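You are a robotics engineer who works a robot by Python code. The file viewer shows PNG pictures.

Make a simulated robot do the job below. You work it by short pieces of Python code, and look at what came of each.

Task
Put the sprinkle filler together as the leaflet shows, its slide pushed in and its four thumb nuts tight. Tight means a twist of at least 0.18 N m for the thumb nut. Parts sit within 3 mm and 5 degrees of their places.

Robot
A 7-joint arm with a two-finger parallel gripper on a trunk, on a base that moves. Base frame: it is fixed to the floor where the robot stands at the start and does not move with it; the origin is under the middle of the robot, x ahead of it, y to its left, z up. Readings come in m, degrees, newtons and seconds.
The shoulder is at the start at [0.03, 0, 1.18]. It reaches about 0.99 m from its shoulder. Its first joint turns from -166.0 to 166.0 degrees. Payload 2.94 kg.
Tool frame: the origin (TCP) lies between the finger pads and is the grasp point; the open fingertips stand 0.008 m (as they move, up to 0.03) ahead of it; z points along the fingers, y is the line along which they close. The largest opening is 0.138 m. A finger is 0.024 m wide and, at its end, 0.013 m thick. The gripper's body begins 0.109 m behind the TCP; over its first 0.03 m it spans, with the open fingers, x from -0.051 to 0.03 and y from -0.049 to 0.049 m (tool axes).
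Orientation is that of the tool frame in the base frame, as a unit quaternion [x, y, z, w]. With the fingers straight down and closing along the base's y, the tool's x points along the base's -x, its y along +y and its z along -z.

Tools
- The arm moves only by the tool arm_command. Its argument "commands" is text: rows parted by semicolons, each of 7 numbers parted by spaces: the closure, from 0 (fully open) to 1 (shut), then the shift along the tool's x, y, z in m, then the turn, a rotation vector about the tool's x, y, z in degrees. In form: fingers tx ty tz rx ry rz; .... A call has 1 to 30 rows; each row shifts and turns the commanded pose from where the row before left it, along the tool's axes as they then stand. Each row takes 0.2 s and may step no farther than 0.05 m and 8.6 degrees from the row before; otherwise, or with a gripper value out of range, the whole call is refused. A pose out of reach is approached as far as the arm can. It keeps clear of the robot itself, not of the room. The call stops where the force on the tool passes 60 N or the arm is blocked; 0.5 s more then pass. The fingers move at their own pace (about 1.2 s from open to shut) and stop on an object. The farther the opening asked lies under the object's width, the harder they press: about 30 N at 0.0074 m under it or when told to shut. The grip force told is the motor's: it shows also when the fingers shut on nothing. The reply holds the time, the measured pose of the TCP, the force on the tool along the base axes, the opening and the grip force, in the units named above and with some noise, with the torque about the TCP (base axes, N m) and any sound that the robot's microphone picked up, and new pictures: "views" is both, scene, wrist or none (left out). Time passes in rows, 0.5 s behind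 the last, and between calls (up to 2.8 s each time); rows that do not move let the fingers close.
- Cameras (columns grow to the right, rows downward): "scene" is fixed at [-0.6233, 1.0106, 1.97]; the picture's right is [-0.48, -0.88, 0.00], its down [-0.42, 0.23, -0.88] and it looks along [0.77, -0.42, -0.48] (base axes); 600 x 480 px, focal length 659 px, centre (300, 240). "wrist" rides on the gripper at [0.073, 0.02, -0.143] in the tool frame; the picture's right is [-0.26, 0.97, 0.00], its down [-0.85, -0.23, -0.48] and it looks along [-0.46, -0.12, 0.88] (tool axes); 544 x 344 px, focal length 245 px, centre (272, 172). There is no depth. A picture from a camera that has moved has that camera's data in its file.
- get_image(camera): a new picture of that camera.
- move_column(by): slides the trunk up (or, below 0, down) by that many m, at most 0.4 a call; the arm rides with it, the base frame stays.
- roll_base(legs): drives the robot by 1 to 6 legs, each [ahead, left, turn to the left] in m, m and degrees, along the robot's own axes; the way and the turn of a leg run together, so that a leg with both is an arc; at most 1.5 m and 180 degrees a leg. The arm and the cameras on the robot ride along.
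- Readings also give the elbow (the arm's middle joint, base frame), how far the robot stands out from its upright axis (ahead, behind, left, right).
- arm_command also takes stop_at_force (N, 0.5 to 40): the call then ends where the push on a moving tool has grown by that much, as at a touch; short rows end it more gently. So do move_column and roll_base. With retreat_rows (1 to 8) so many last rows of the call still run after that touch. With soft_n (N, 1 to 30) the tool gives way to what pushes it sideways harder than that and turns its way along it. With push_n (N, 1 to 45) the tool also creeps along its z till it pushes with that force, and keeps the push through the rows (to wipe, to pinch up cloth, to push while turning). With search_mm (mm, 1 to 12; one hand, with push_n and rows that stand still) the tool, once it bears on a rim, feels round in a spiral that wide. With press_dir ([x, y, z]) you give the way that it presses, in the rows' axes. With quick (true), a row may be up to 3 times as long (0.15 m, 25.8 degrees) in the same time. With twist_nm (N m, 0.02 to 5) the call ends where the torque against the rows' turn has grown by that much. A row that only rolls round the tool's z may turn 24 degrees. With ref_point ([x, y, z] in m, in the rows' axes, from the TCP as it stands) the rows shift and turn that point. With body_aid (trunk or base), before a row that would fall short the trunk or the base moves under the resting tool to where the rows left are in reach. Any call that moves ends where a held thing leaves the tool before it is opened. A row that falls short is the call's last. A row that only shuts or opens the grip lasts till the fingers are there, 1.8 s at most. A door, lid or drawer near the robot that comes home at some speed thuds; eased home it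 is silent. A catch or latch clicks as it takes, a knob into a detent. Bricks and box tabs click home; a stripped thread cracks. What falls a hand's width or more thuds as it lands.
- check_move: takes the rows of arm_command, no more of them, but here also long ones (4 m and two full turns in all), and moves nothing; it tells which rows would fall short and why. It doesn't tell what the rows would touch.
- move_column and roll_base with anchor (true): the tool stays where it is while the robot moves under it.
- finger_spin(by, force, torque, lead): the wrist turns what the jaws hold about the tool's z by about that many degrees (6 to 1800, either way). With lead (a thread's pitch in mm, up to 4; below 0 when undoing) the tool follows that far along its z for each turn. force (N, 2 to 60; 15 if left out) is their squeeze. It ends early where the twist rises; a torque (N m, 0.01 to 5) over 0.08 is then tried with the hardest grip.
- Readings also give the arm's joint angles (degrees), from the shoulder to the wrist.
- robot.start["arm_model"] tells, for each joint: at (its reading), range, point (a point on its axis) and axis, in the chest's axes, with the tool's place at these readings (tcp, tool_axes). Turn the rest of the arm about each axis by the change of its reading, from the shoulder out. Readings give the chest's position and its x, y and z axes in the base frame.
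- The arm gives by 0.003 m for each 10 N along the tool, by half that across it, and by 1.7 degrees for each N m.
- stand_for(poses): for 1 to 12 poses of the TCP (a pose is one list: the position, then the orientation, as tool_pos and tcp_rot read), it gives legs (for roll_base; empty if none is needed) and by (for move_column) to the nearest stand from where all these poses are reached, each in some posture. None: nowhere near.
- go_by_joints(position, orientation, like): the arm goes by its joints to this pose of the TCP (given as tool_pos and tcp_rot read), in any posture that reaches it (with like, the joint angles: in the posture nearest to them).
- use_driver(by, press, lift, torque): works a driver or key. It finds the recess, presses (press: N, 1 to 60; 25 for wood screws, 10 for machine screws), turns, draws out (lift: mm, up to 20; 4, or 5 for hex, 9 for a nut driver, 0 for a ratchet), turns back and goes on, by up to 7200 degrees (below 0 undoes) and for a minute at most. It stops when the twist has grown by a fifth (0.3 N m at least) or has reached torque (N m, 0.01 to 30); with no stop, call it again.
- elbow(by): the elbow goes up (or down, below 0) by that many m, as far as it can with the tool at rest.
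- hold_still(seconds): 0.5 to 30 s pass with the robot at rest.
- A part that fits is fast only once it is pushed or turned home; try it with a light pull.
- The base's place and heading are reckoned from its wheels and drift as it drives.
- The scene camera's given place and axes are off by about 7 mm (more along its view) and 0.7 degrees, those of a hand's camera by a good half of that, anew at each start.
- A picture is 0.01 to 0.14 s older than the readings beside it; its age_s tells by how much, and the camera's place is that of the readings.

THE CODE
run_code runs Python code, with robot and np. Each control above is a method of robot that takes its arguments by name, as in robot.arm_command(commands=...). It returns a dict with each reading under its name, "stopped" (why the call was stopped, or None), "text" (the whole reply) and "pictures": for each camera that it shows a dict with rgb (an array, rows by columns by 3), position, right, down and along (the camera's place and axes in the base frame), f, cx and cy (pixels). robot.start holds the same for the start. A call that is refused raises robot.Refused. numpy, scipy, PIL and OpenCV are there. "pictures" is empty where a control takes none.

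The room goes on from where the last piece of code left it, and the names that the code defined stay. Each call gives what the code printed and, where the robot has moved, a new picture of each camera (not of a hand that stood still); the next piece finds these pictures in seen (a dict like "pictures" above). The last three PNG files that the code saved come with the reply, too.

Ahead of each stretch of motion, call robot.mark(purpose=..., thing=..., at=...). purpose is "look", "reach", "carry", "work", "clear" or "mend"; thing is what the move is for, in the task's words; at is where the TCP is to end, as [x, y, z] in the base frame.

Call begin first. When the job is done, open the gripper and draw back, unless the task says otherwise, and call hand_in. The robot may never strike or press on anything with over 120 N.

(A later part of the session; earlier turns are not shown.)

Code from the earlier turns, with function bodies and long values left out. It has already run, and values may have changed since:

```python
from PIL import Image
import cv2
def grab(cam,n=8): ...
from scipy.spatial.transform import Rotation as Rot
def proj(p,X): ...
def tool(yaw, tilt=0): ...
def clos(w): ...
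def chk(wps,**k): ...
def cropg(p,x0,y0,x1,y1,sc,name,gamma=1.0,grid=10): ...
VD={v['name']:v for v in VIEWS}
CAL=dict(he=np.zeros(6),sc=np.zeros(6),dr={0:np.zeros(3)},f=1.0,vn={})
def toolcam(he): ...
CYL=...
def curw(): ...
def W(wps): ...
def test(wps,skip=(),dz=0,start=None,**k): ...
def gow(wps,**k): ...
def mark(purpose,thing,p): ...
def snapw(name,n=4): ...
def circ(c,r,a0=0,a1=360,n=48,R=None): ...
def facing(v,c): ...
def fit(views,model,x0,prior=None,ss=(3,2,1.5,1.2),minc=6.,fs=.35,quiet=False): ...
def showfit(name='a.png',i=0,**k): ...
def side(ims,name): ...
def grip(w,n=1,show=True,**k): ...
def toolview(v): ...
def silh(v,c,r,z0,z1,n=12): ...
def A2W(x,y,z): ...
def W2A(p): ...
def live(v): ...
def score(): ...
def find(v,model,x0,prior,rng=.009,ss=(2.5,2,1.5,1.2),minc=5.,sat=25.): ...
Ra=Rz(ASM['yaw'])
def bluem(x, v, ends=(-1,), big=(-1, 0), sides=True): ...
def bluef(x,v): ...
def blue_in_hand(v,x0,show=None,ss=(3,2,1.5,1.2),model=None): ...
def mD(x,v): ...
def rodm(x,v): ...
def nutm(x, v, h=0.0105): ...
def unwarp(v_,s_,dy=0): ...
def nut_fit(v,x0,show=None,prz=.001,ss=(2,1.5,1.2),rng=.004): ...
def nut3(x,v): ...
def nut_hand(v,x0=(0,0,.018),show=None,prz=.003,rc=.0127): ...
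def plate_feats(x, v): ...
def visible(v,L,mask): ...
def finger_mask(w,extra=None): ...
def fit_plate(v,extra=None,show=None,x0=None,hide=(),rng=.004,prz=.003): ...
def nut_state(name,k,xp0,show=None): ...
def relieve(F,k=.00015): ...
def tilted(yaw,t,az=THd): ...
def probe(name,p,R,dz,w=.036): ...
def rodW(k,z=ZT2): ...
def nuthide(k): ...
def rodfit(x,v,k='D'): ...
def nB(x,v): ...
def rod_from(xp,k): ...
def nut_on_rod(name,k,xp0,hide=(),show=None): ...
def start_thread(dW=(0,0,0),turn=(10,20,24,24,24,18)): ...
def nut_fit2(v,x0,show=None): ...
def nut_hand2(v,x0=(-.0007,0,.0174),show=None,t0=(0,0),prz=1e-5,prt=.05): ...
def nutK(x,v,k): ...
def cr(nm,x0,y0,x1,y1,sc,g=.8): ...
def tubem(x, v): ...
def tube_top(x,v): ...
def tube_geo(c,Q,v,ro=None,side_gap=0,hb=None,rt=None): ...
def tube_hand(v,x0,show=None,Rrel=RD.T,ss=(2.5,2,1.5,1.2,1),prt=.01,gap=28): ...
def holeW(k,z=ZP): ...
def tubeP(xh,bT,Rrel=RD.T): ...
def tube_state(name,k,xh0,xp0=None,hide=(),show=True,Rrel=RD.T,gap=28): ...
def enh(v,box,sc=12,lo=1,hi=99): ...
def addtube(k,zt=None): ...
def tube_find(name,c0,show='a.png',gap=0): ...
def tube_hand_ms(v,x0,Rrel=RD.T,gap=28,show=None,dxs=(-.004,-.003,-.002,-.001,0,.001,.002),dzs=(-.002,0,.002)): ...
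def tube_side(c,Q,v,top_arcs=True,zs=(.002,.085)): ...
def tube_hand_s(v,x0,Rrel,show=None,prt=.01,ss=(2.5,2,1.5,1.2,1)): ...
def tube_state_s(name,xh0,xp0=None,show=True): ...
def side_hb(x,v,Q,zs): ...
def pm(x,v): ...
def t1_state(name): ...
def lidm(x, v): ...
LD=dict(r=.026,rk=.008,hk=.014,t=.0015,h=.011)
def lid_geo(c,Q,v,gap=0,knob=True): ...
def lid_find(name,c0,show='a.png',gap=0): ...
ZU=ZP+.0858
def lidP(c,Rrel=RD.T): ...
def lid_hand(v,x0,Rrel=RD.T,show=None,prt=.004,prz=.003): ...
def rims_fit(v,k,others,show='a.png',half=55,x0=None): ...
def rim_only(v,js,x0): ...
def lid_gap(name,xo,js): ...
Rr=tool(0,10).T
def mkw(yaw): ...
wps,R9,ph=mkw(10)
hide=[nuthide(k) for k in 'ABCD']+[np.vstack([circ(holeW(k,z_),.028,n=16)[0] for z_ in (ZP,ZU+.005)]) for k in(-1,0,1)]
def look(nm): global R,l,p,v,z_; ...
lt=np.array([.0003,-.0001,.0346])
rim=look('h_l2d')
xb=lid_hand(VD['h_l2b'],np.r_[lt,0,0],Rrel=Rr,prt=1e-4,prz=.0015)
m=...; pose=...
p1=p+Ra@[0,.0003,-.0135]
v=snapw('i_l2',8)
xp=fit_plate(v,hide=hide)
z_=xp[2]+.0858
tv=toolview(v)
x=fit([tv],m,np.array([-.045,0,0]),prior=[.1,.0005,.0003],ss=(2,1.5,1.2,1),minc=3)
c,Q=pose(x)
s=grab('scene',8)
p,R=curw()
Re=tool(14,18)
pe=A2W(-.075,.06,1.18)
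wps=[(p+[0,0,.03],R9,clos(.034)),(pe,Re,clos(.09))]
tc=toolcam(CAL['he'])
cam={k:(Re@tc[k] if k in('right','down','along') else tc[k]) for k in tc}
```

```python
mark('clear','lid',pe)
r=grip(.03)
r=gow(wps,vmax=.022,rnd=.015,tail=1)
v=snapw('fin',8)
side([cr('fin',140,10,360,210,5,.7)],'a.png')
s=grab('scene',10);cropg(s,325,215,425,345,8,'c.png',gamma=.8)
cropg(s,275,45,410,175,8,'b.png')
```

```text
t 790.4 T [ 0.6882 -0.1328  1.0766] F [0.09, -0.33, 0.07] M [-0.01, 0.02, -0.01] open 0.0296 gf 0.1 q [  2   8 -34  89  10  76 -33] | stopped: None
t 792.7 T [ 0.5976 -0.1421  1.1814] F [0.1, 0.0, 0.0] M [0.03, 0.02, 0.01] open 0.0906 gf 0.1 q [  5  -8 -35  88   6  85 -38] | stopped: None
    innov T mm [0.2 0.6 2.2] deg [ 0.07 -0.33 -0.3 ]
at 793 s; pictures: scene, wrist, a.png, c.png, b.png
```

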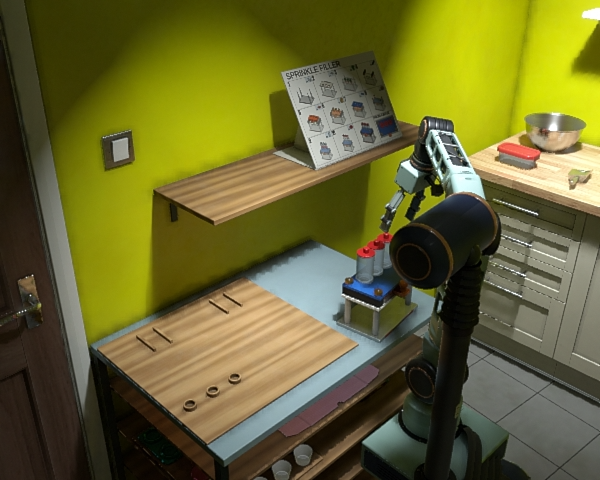

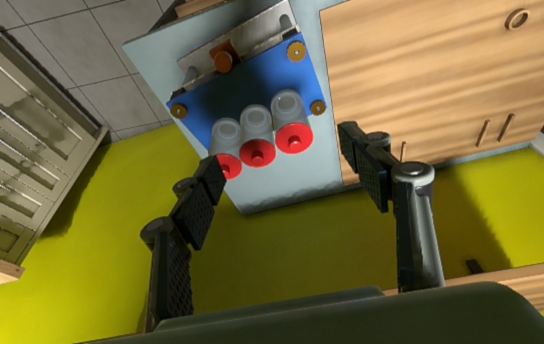

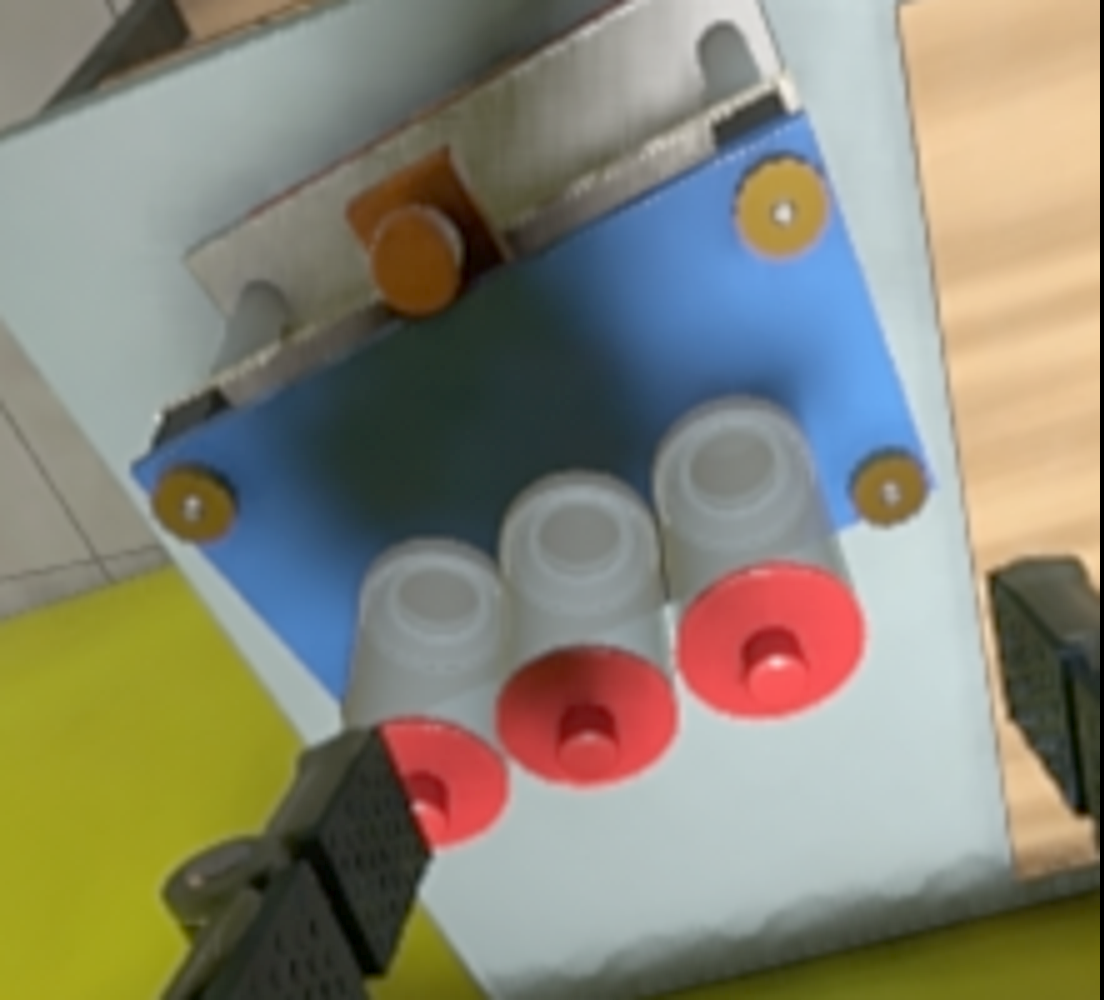

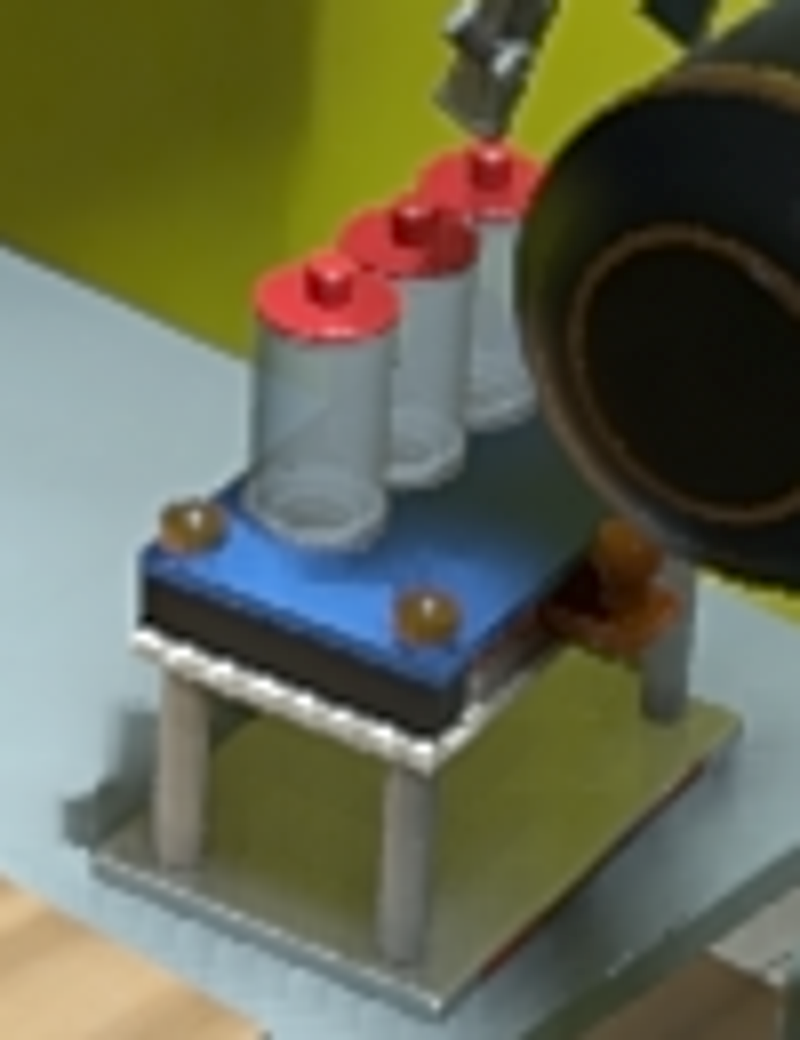

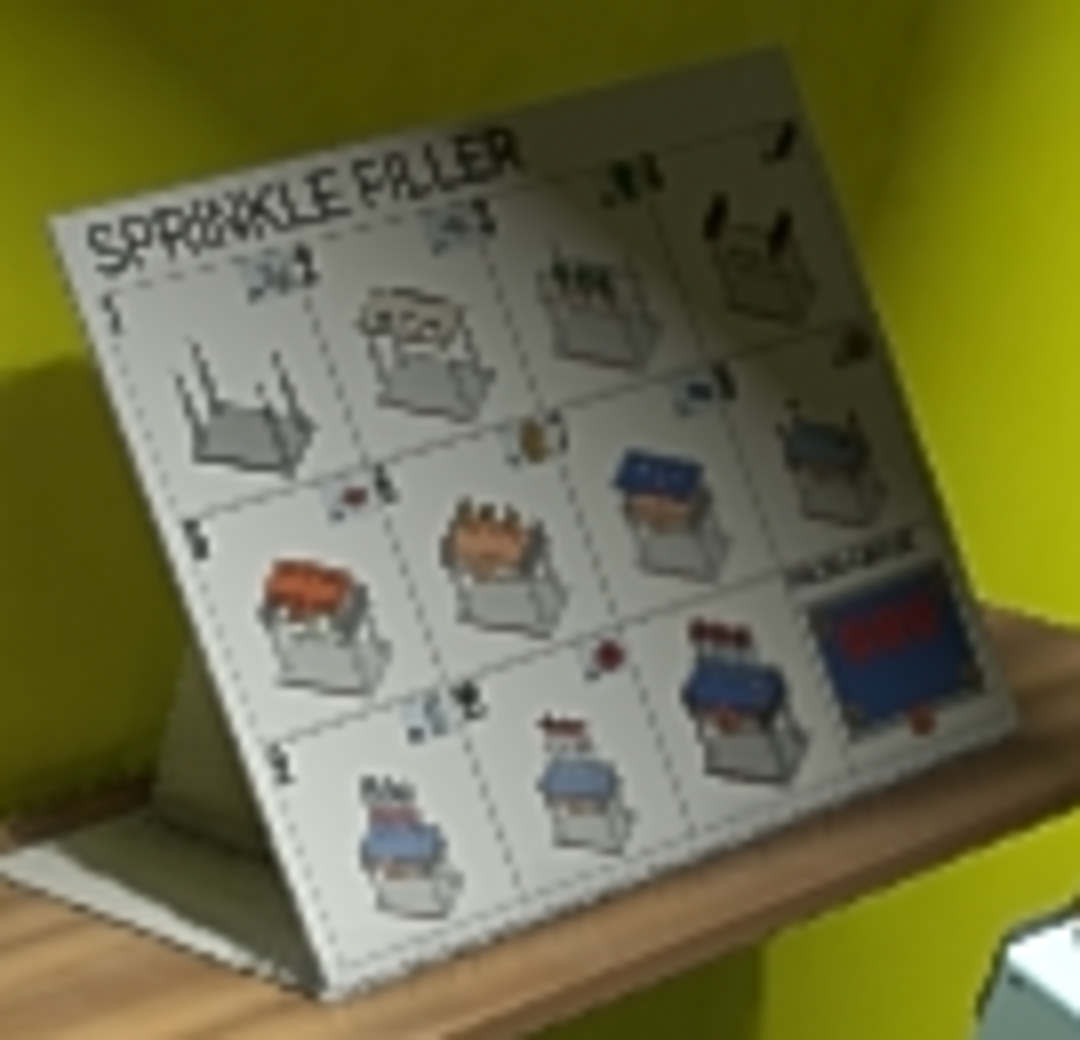

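```python
l=live(v)
xp=fit_plate(v,hide=hide)
for k in(1,0):
    def mm(x,vv):
        Q=Rot.from_rotvec([x[3],x[4],0]).as_matrix();return lid_geo(np.array(x[:3]),Q,vv,0,True)
    z=fit([l],mm,np.r_[holeW(k,ZU+.004),0,0],prior=[.004,.004,.004,.05,.05],ss=(2,1.5,1.2,1),minc=3);print(k,'%.2f'%score(),W2A(z[:3])[:2]*1e3,'over plate',z[2]-xp[2],'tilt',np.degrees(z[3:]))
# slide knob from two views
for nm in ('h_l2','fin'):
    ll=live(VD[nm]);xq=fit_plate(VD[nm],hide=hide)
    mk=lambda x,vv:[circ(np.array(x[:3]),.0115,n=40)]
    z,sc=find(ll,mk,A2W(-.081,0,xq[2]-.0025),[.004,.004,.0005],minc=3,rng=.004);print(nm,'knob %.2f'%sc,(W2A(z)-W2A(xq[:3]))*1e3);showfit('k_%s.png'%nm,pad=14,gamma=.7)
s0=robot.start['pictures']['scene']['rgb']
side([np.array(Image.fromarray(i).resize((900,720),Image.BICUBIC)) for i in (s0,s['rgb'])],'a.png')
```

```text
plate 0.82 [-0.0021  0.0007  0.9495] yaw 0.35
fit n=87/94 med 0.09 px 1 0.80 [22.3371 54.6725] over plate 0.08990980647162561 tilt [ 0.4152 -1.3834]
fit n=86/94 med 0.09 px 0 0.82 [21.3746 -0.174 ] over plate 0.09121010530545004 tilt [-0.5918 -0.2755]
plate 0.98 [-0.0011  0.0003  0.9509] yaw -0.13
h_l2 knob 0.88 [-75.463    2.8473   9.154 ]
plate 0.82 [-0.0021  0.0007  0.9495] yaw 0.35
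fin knob 0.57 [-73.0182  -1.5036  -2.2037]
at 793 s; pictures: k_h_l2.png, k_fin.png, a.png
```

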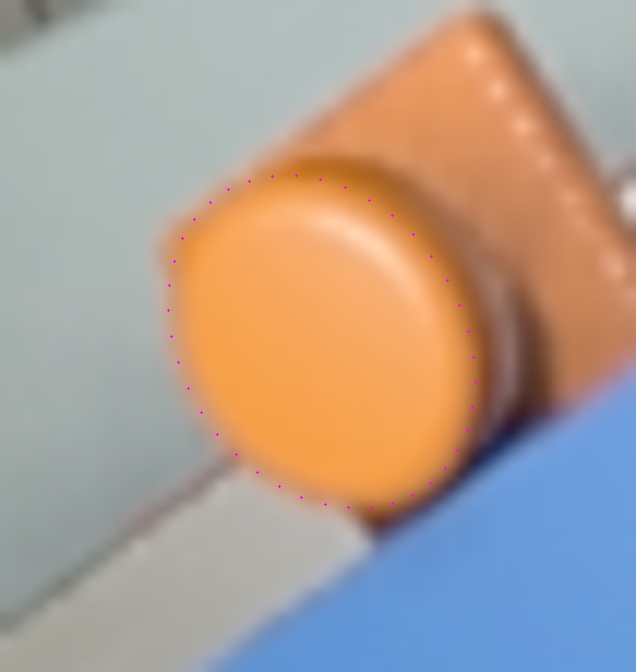

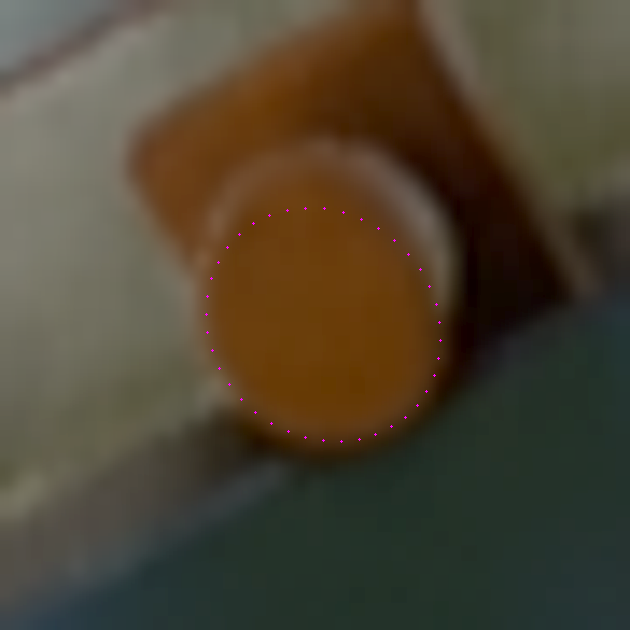

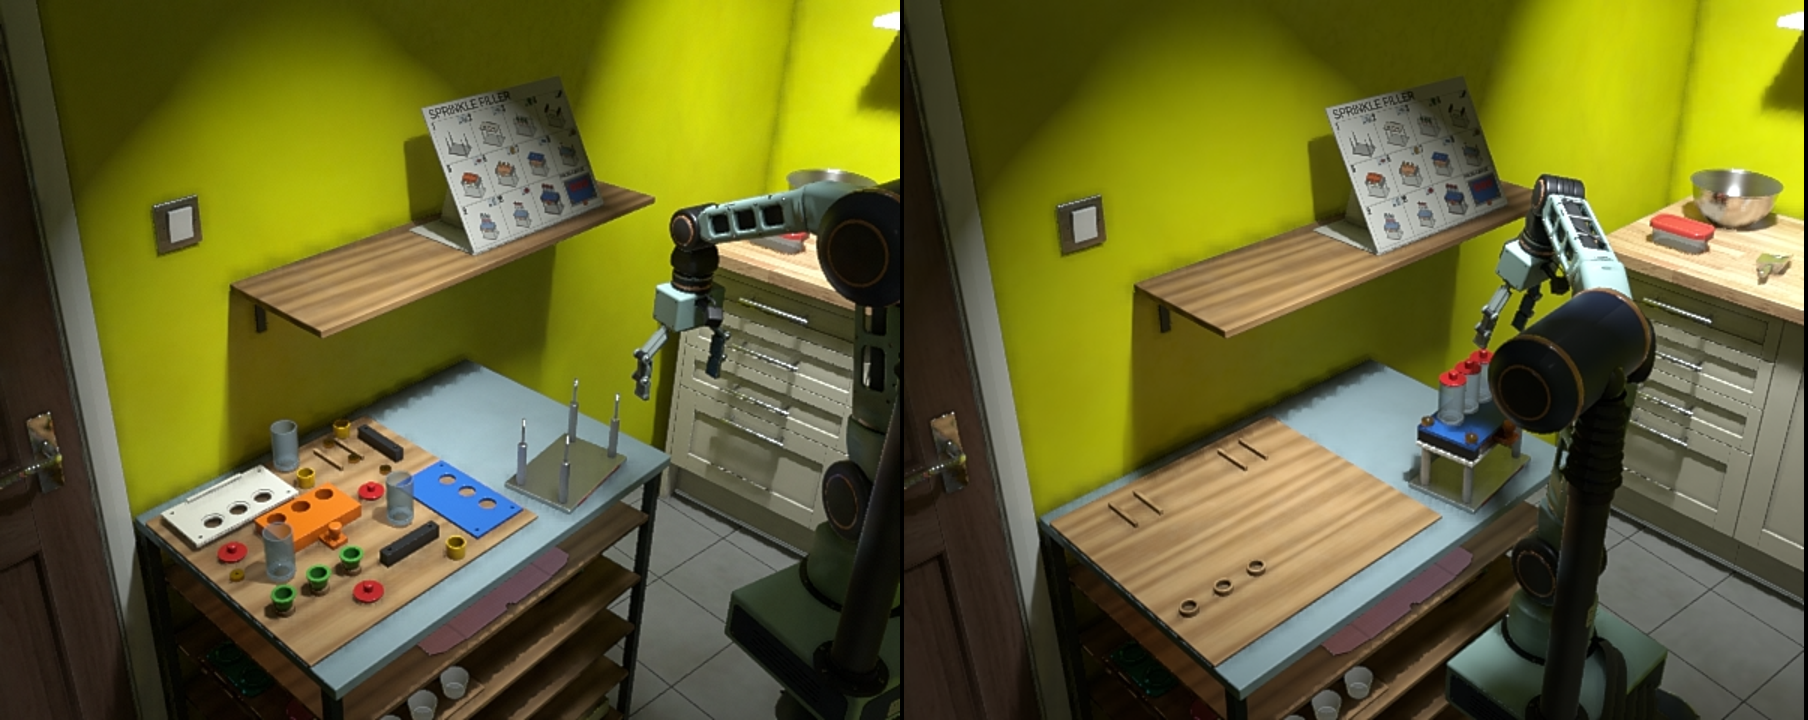

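```python
def ov(nm,P,half=34,sc=6):
    vv=VD[nm];ll=live(vv);c=proj(ll,A2W(-.081,0,.945)[None])[0];x0,y0=int(c[0]-half),int(c[1]-half)
    pad=np.pad(vv['rgb'],((200,200),(200,200),(0,0)))
    im=cv2.resize(pad[y0+200:y0+200+2*half,x0+200:x0+200+2*half],None,fx=sc,fy=sc,interpolation=cv2.INTER_CUBIC);im=(255*(im/255.)**.7).astype(np.uint8)
    for q in proj(ll,P): cv2.circle(im,(int((q[0]-x0)*sc),int((q[1]-y0)*sc)),1,(255,0,255),-1)
    cv2.putText(im,nm,(4,16),0,.6,(0,255,0),2);return im
P=circ(A2W(-.081,0,.950),.012,n=30)[0]
good=[]
for nm in list(VD)[list(VD).index('sl5'):]:
    try:
        ll=live(VD[nm]);d=A2W(-.081,0,.95)-ll['position']
        if d@ll['along']<.05: continue
        c=proj(ll,A2W(-.081,0,.95)[None])[0]
        if 25<c[0]<520 and 25<c[1]<250: good.append(nm)
    except Exception as e: pass
print(good)
sel=[n for n in good if n in('sl7','h_y1','d_y1','d_y3','d_bl','i_bl2','t_n4c','t_n3c','d_t2','d_t1','i_l1','h_l2','fin')][:12]
ims=[ov(n,P) for n in sel];ims+=[ims[0]*0]*(-len(ims)%4)
Image.fromarray(np.vstack([np.hstack(ims[i:i+4]) for i in range(0,len(ims),4)])).save('a.png')
```

```text
['sl5', 'sl6', 'sl7', 'h_y1', 'i_y1', 'd_y1', 'i_y3', 'd_y3', 'h_bl', 'i_bl', 'i_bl2', 'd_bl', 't_n4', 't_n4b', 't_n4c', 'h_n2', 'i_n2', 'h_n3', 'i_n3', 'i_n3b', 'i_n3c', 't_n3b', 't_n1', 't_n1b', 'h_t2', 'i_t2', 'i_t2b', 'i_t2c', 'i_t2d', 'i_t2e', 'd_t2', 'h_t3', 'h_t3b', 'h_t3c', 'i_t3', 'd_t3', 'h_t1', 'i_t1', 'd_t1', 'h_l3', 'i_l3', 'i_l3b', 'h_l1', 'h_l1b', 'i_l1', 'h_l2', 'h_l2b', 'h_l2c', 'h_l2d', 'i_l2', 'fin']
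at 793 s; pictures: a.png
```

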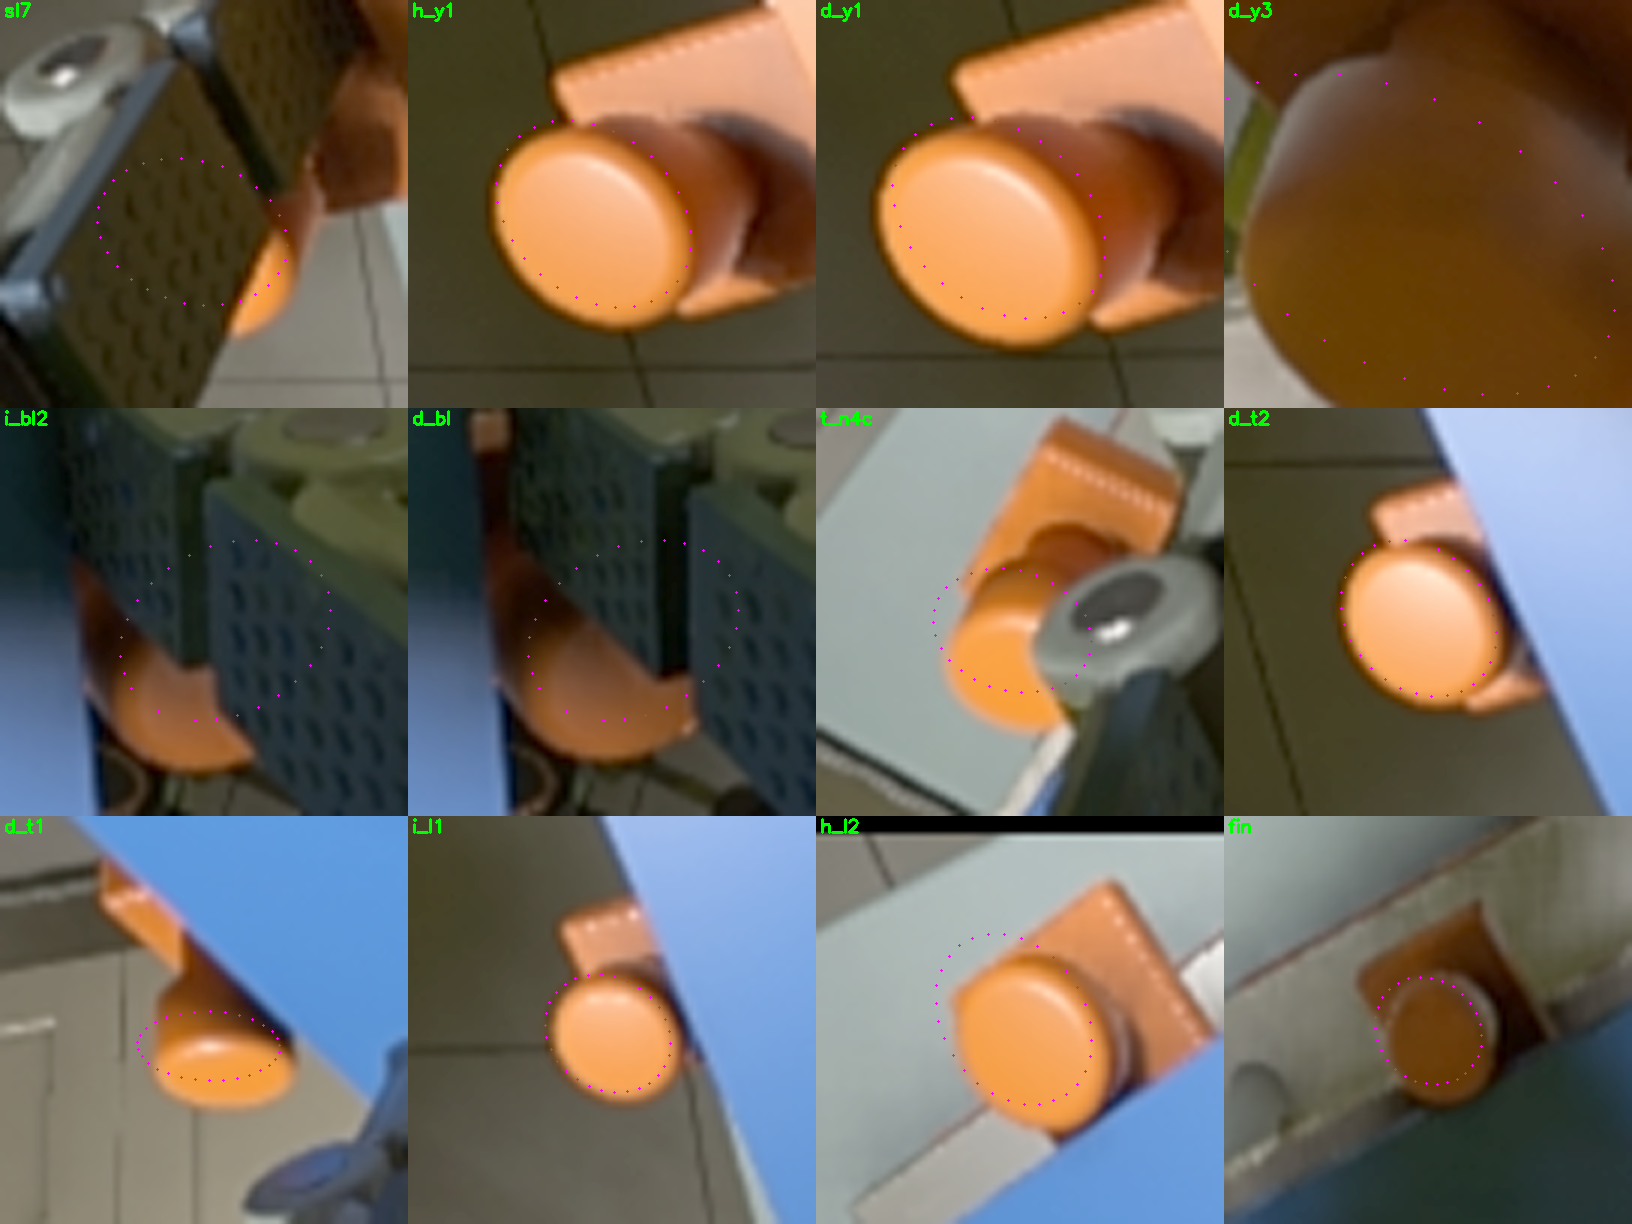

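```python
def km(x,vv):
    c=np.array(x[:3]);f=facing(vv,c);return [circ(c,x[3],f+100,f+260,n=20)]+silh(vv,c,x[3],c[2]-.005,c[2]-.001,4)
late=[live(VD[n]) for n in('h_l2','i_l2','i_l1','d_t1','d_t2','fin')]
x=fit(late,km,np.r_[A2W(-.078,0,.954),.012],prior=[.004,.004,.004,.001],ss=(3,2,1.5,1.2),minc=3);print('late',W2A(x[:3])*1e3,x[3])
for nm in('h_y1','i_y1','d_y1','d_t2','h_t3','i_l1','h_l2','i_l2','fin'):
    y=fit([live(VD[nm])],km,x,prior=[.004,.004,1e-5,1e-5],ss=(2.5,2,1.5,1.2),minc=3);print(nm,np.round(W2A(y[:3])*1e3,1))
```

```text
fit n=148/168 med 0.33 px late [-77.5265   0.3549 956.8189] 0.011199508526557767
fit n=28/28 med 0.13 px h_y1 [-78.3  -1.2 956.8]
fit n=24/28 med 0.16 px i_y1 [-79.5  -1.6 956.8]
fit n=24/28 med 0.12 px d_y1 [-79.4  -1.7 956.8]
fit n=26/28 med 0.08 px d_t2 [-78.   -0.9 956.8]
fit n=28/28 med 0.06 px h_t3 [-78.   -0.5 956.8]
fit n=28/28 med 0.07 px i_l1 [-77.3  -0.1 956.8]
fit n=28/28 med 0.21 px h_l2 [-76.6   1.6 956.8]
fit n=24/28 med 0.09 px i_l2 [-77.7   0.8 956.8]
fit n=28/28 med 0.15 px fin [-78.    1.7 956.8]
at 793 s; pictures: none, as the robot has not moved
```

Request:
hand_in()

```text
Handed in.
```

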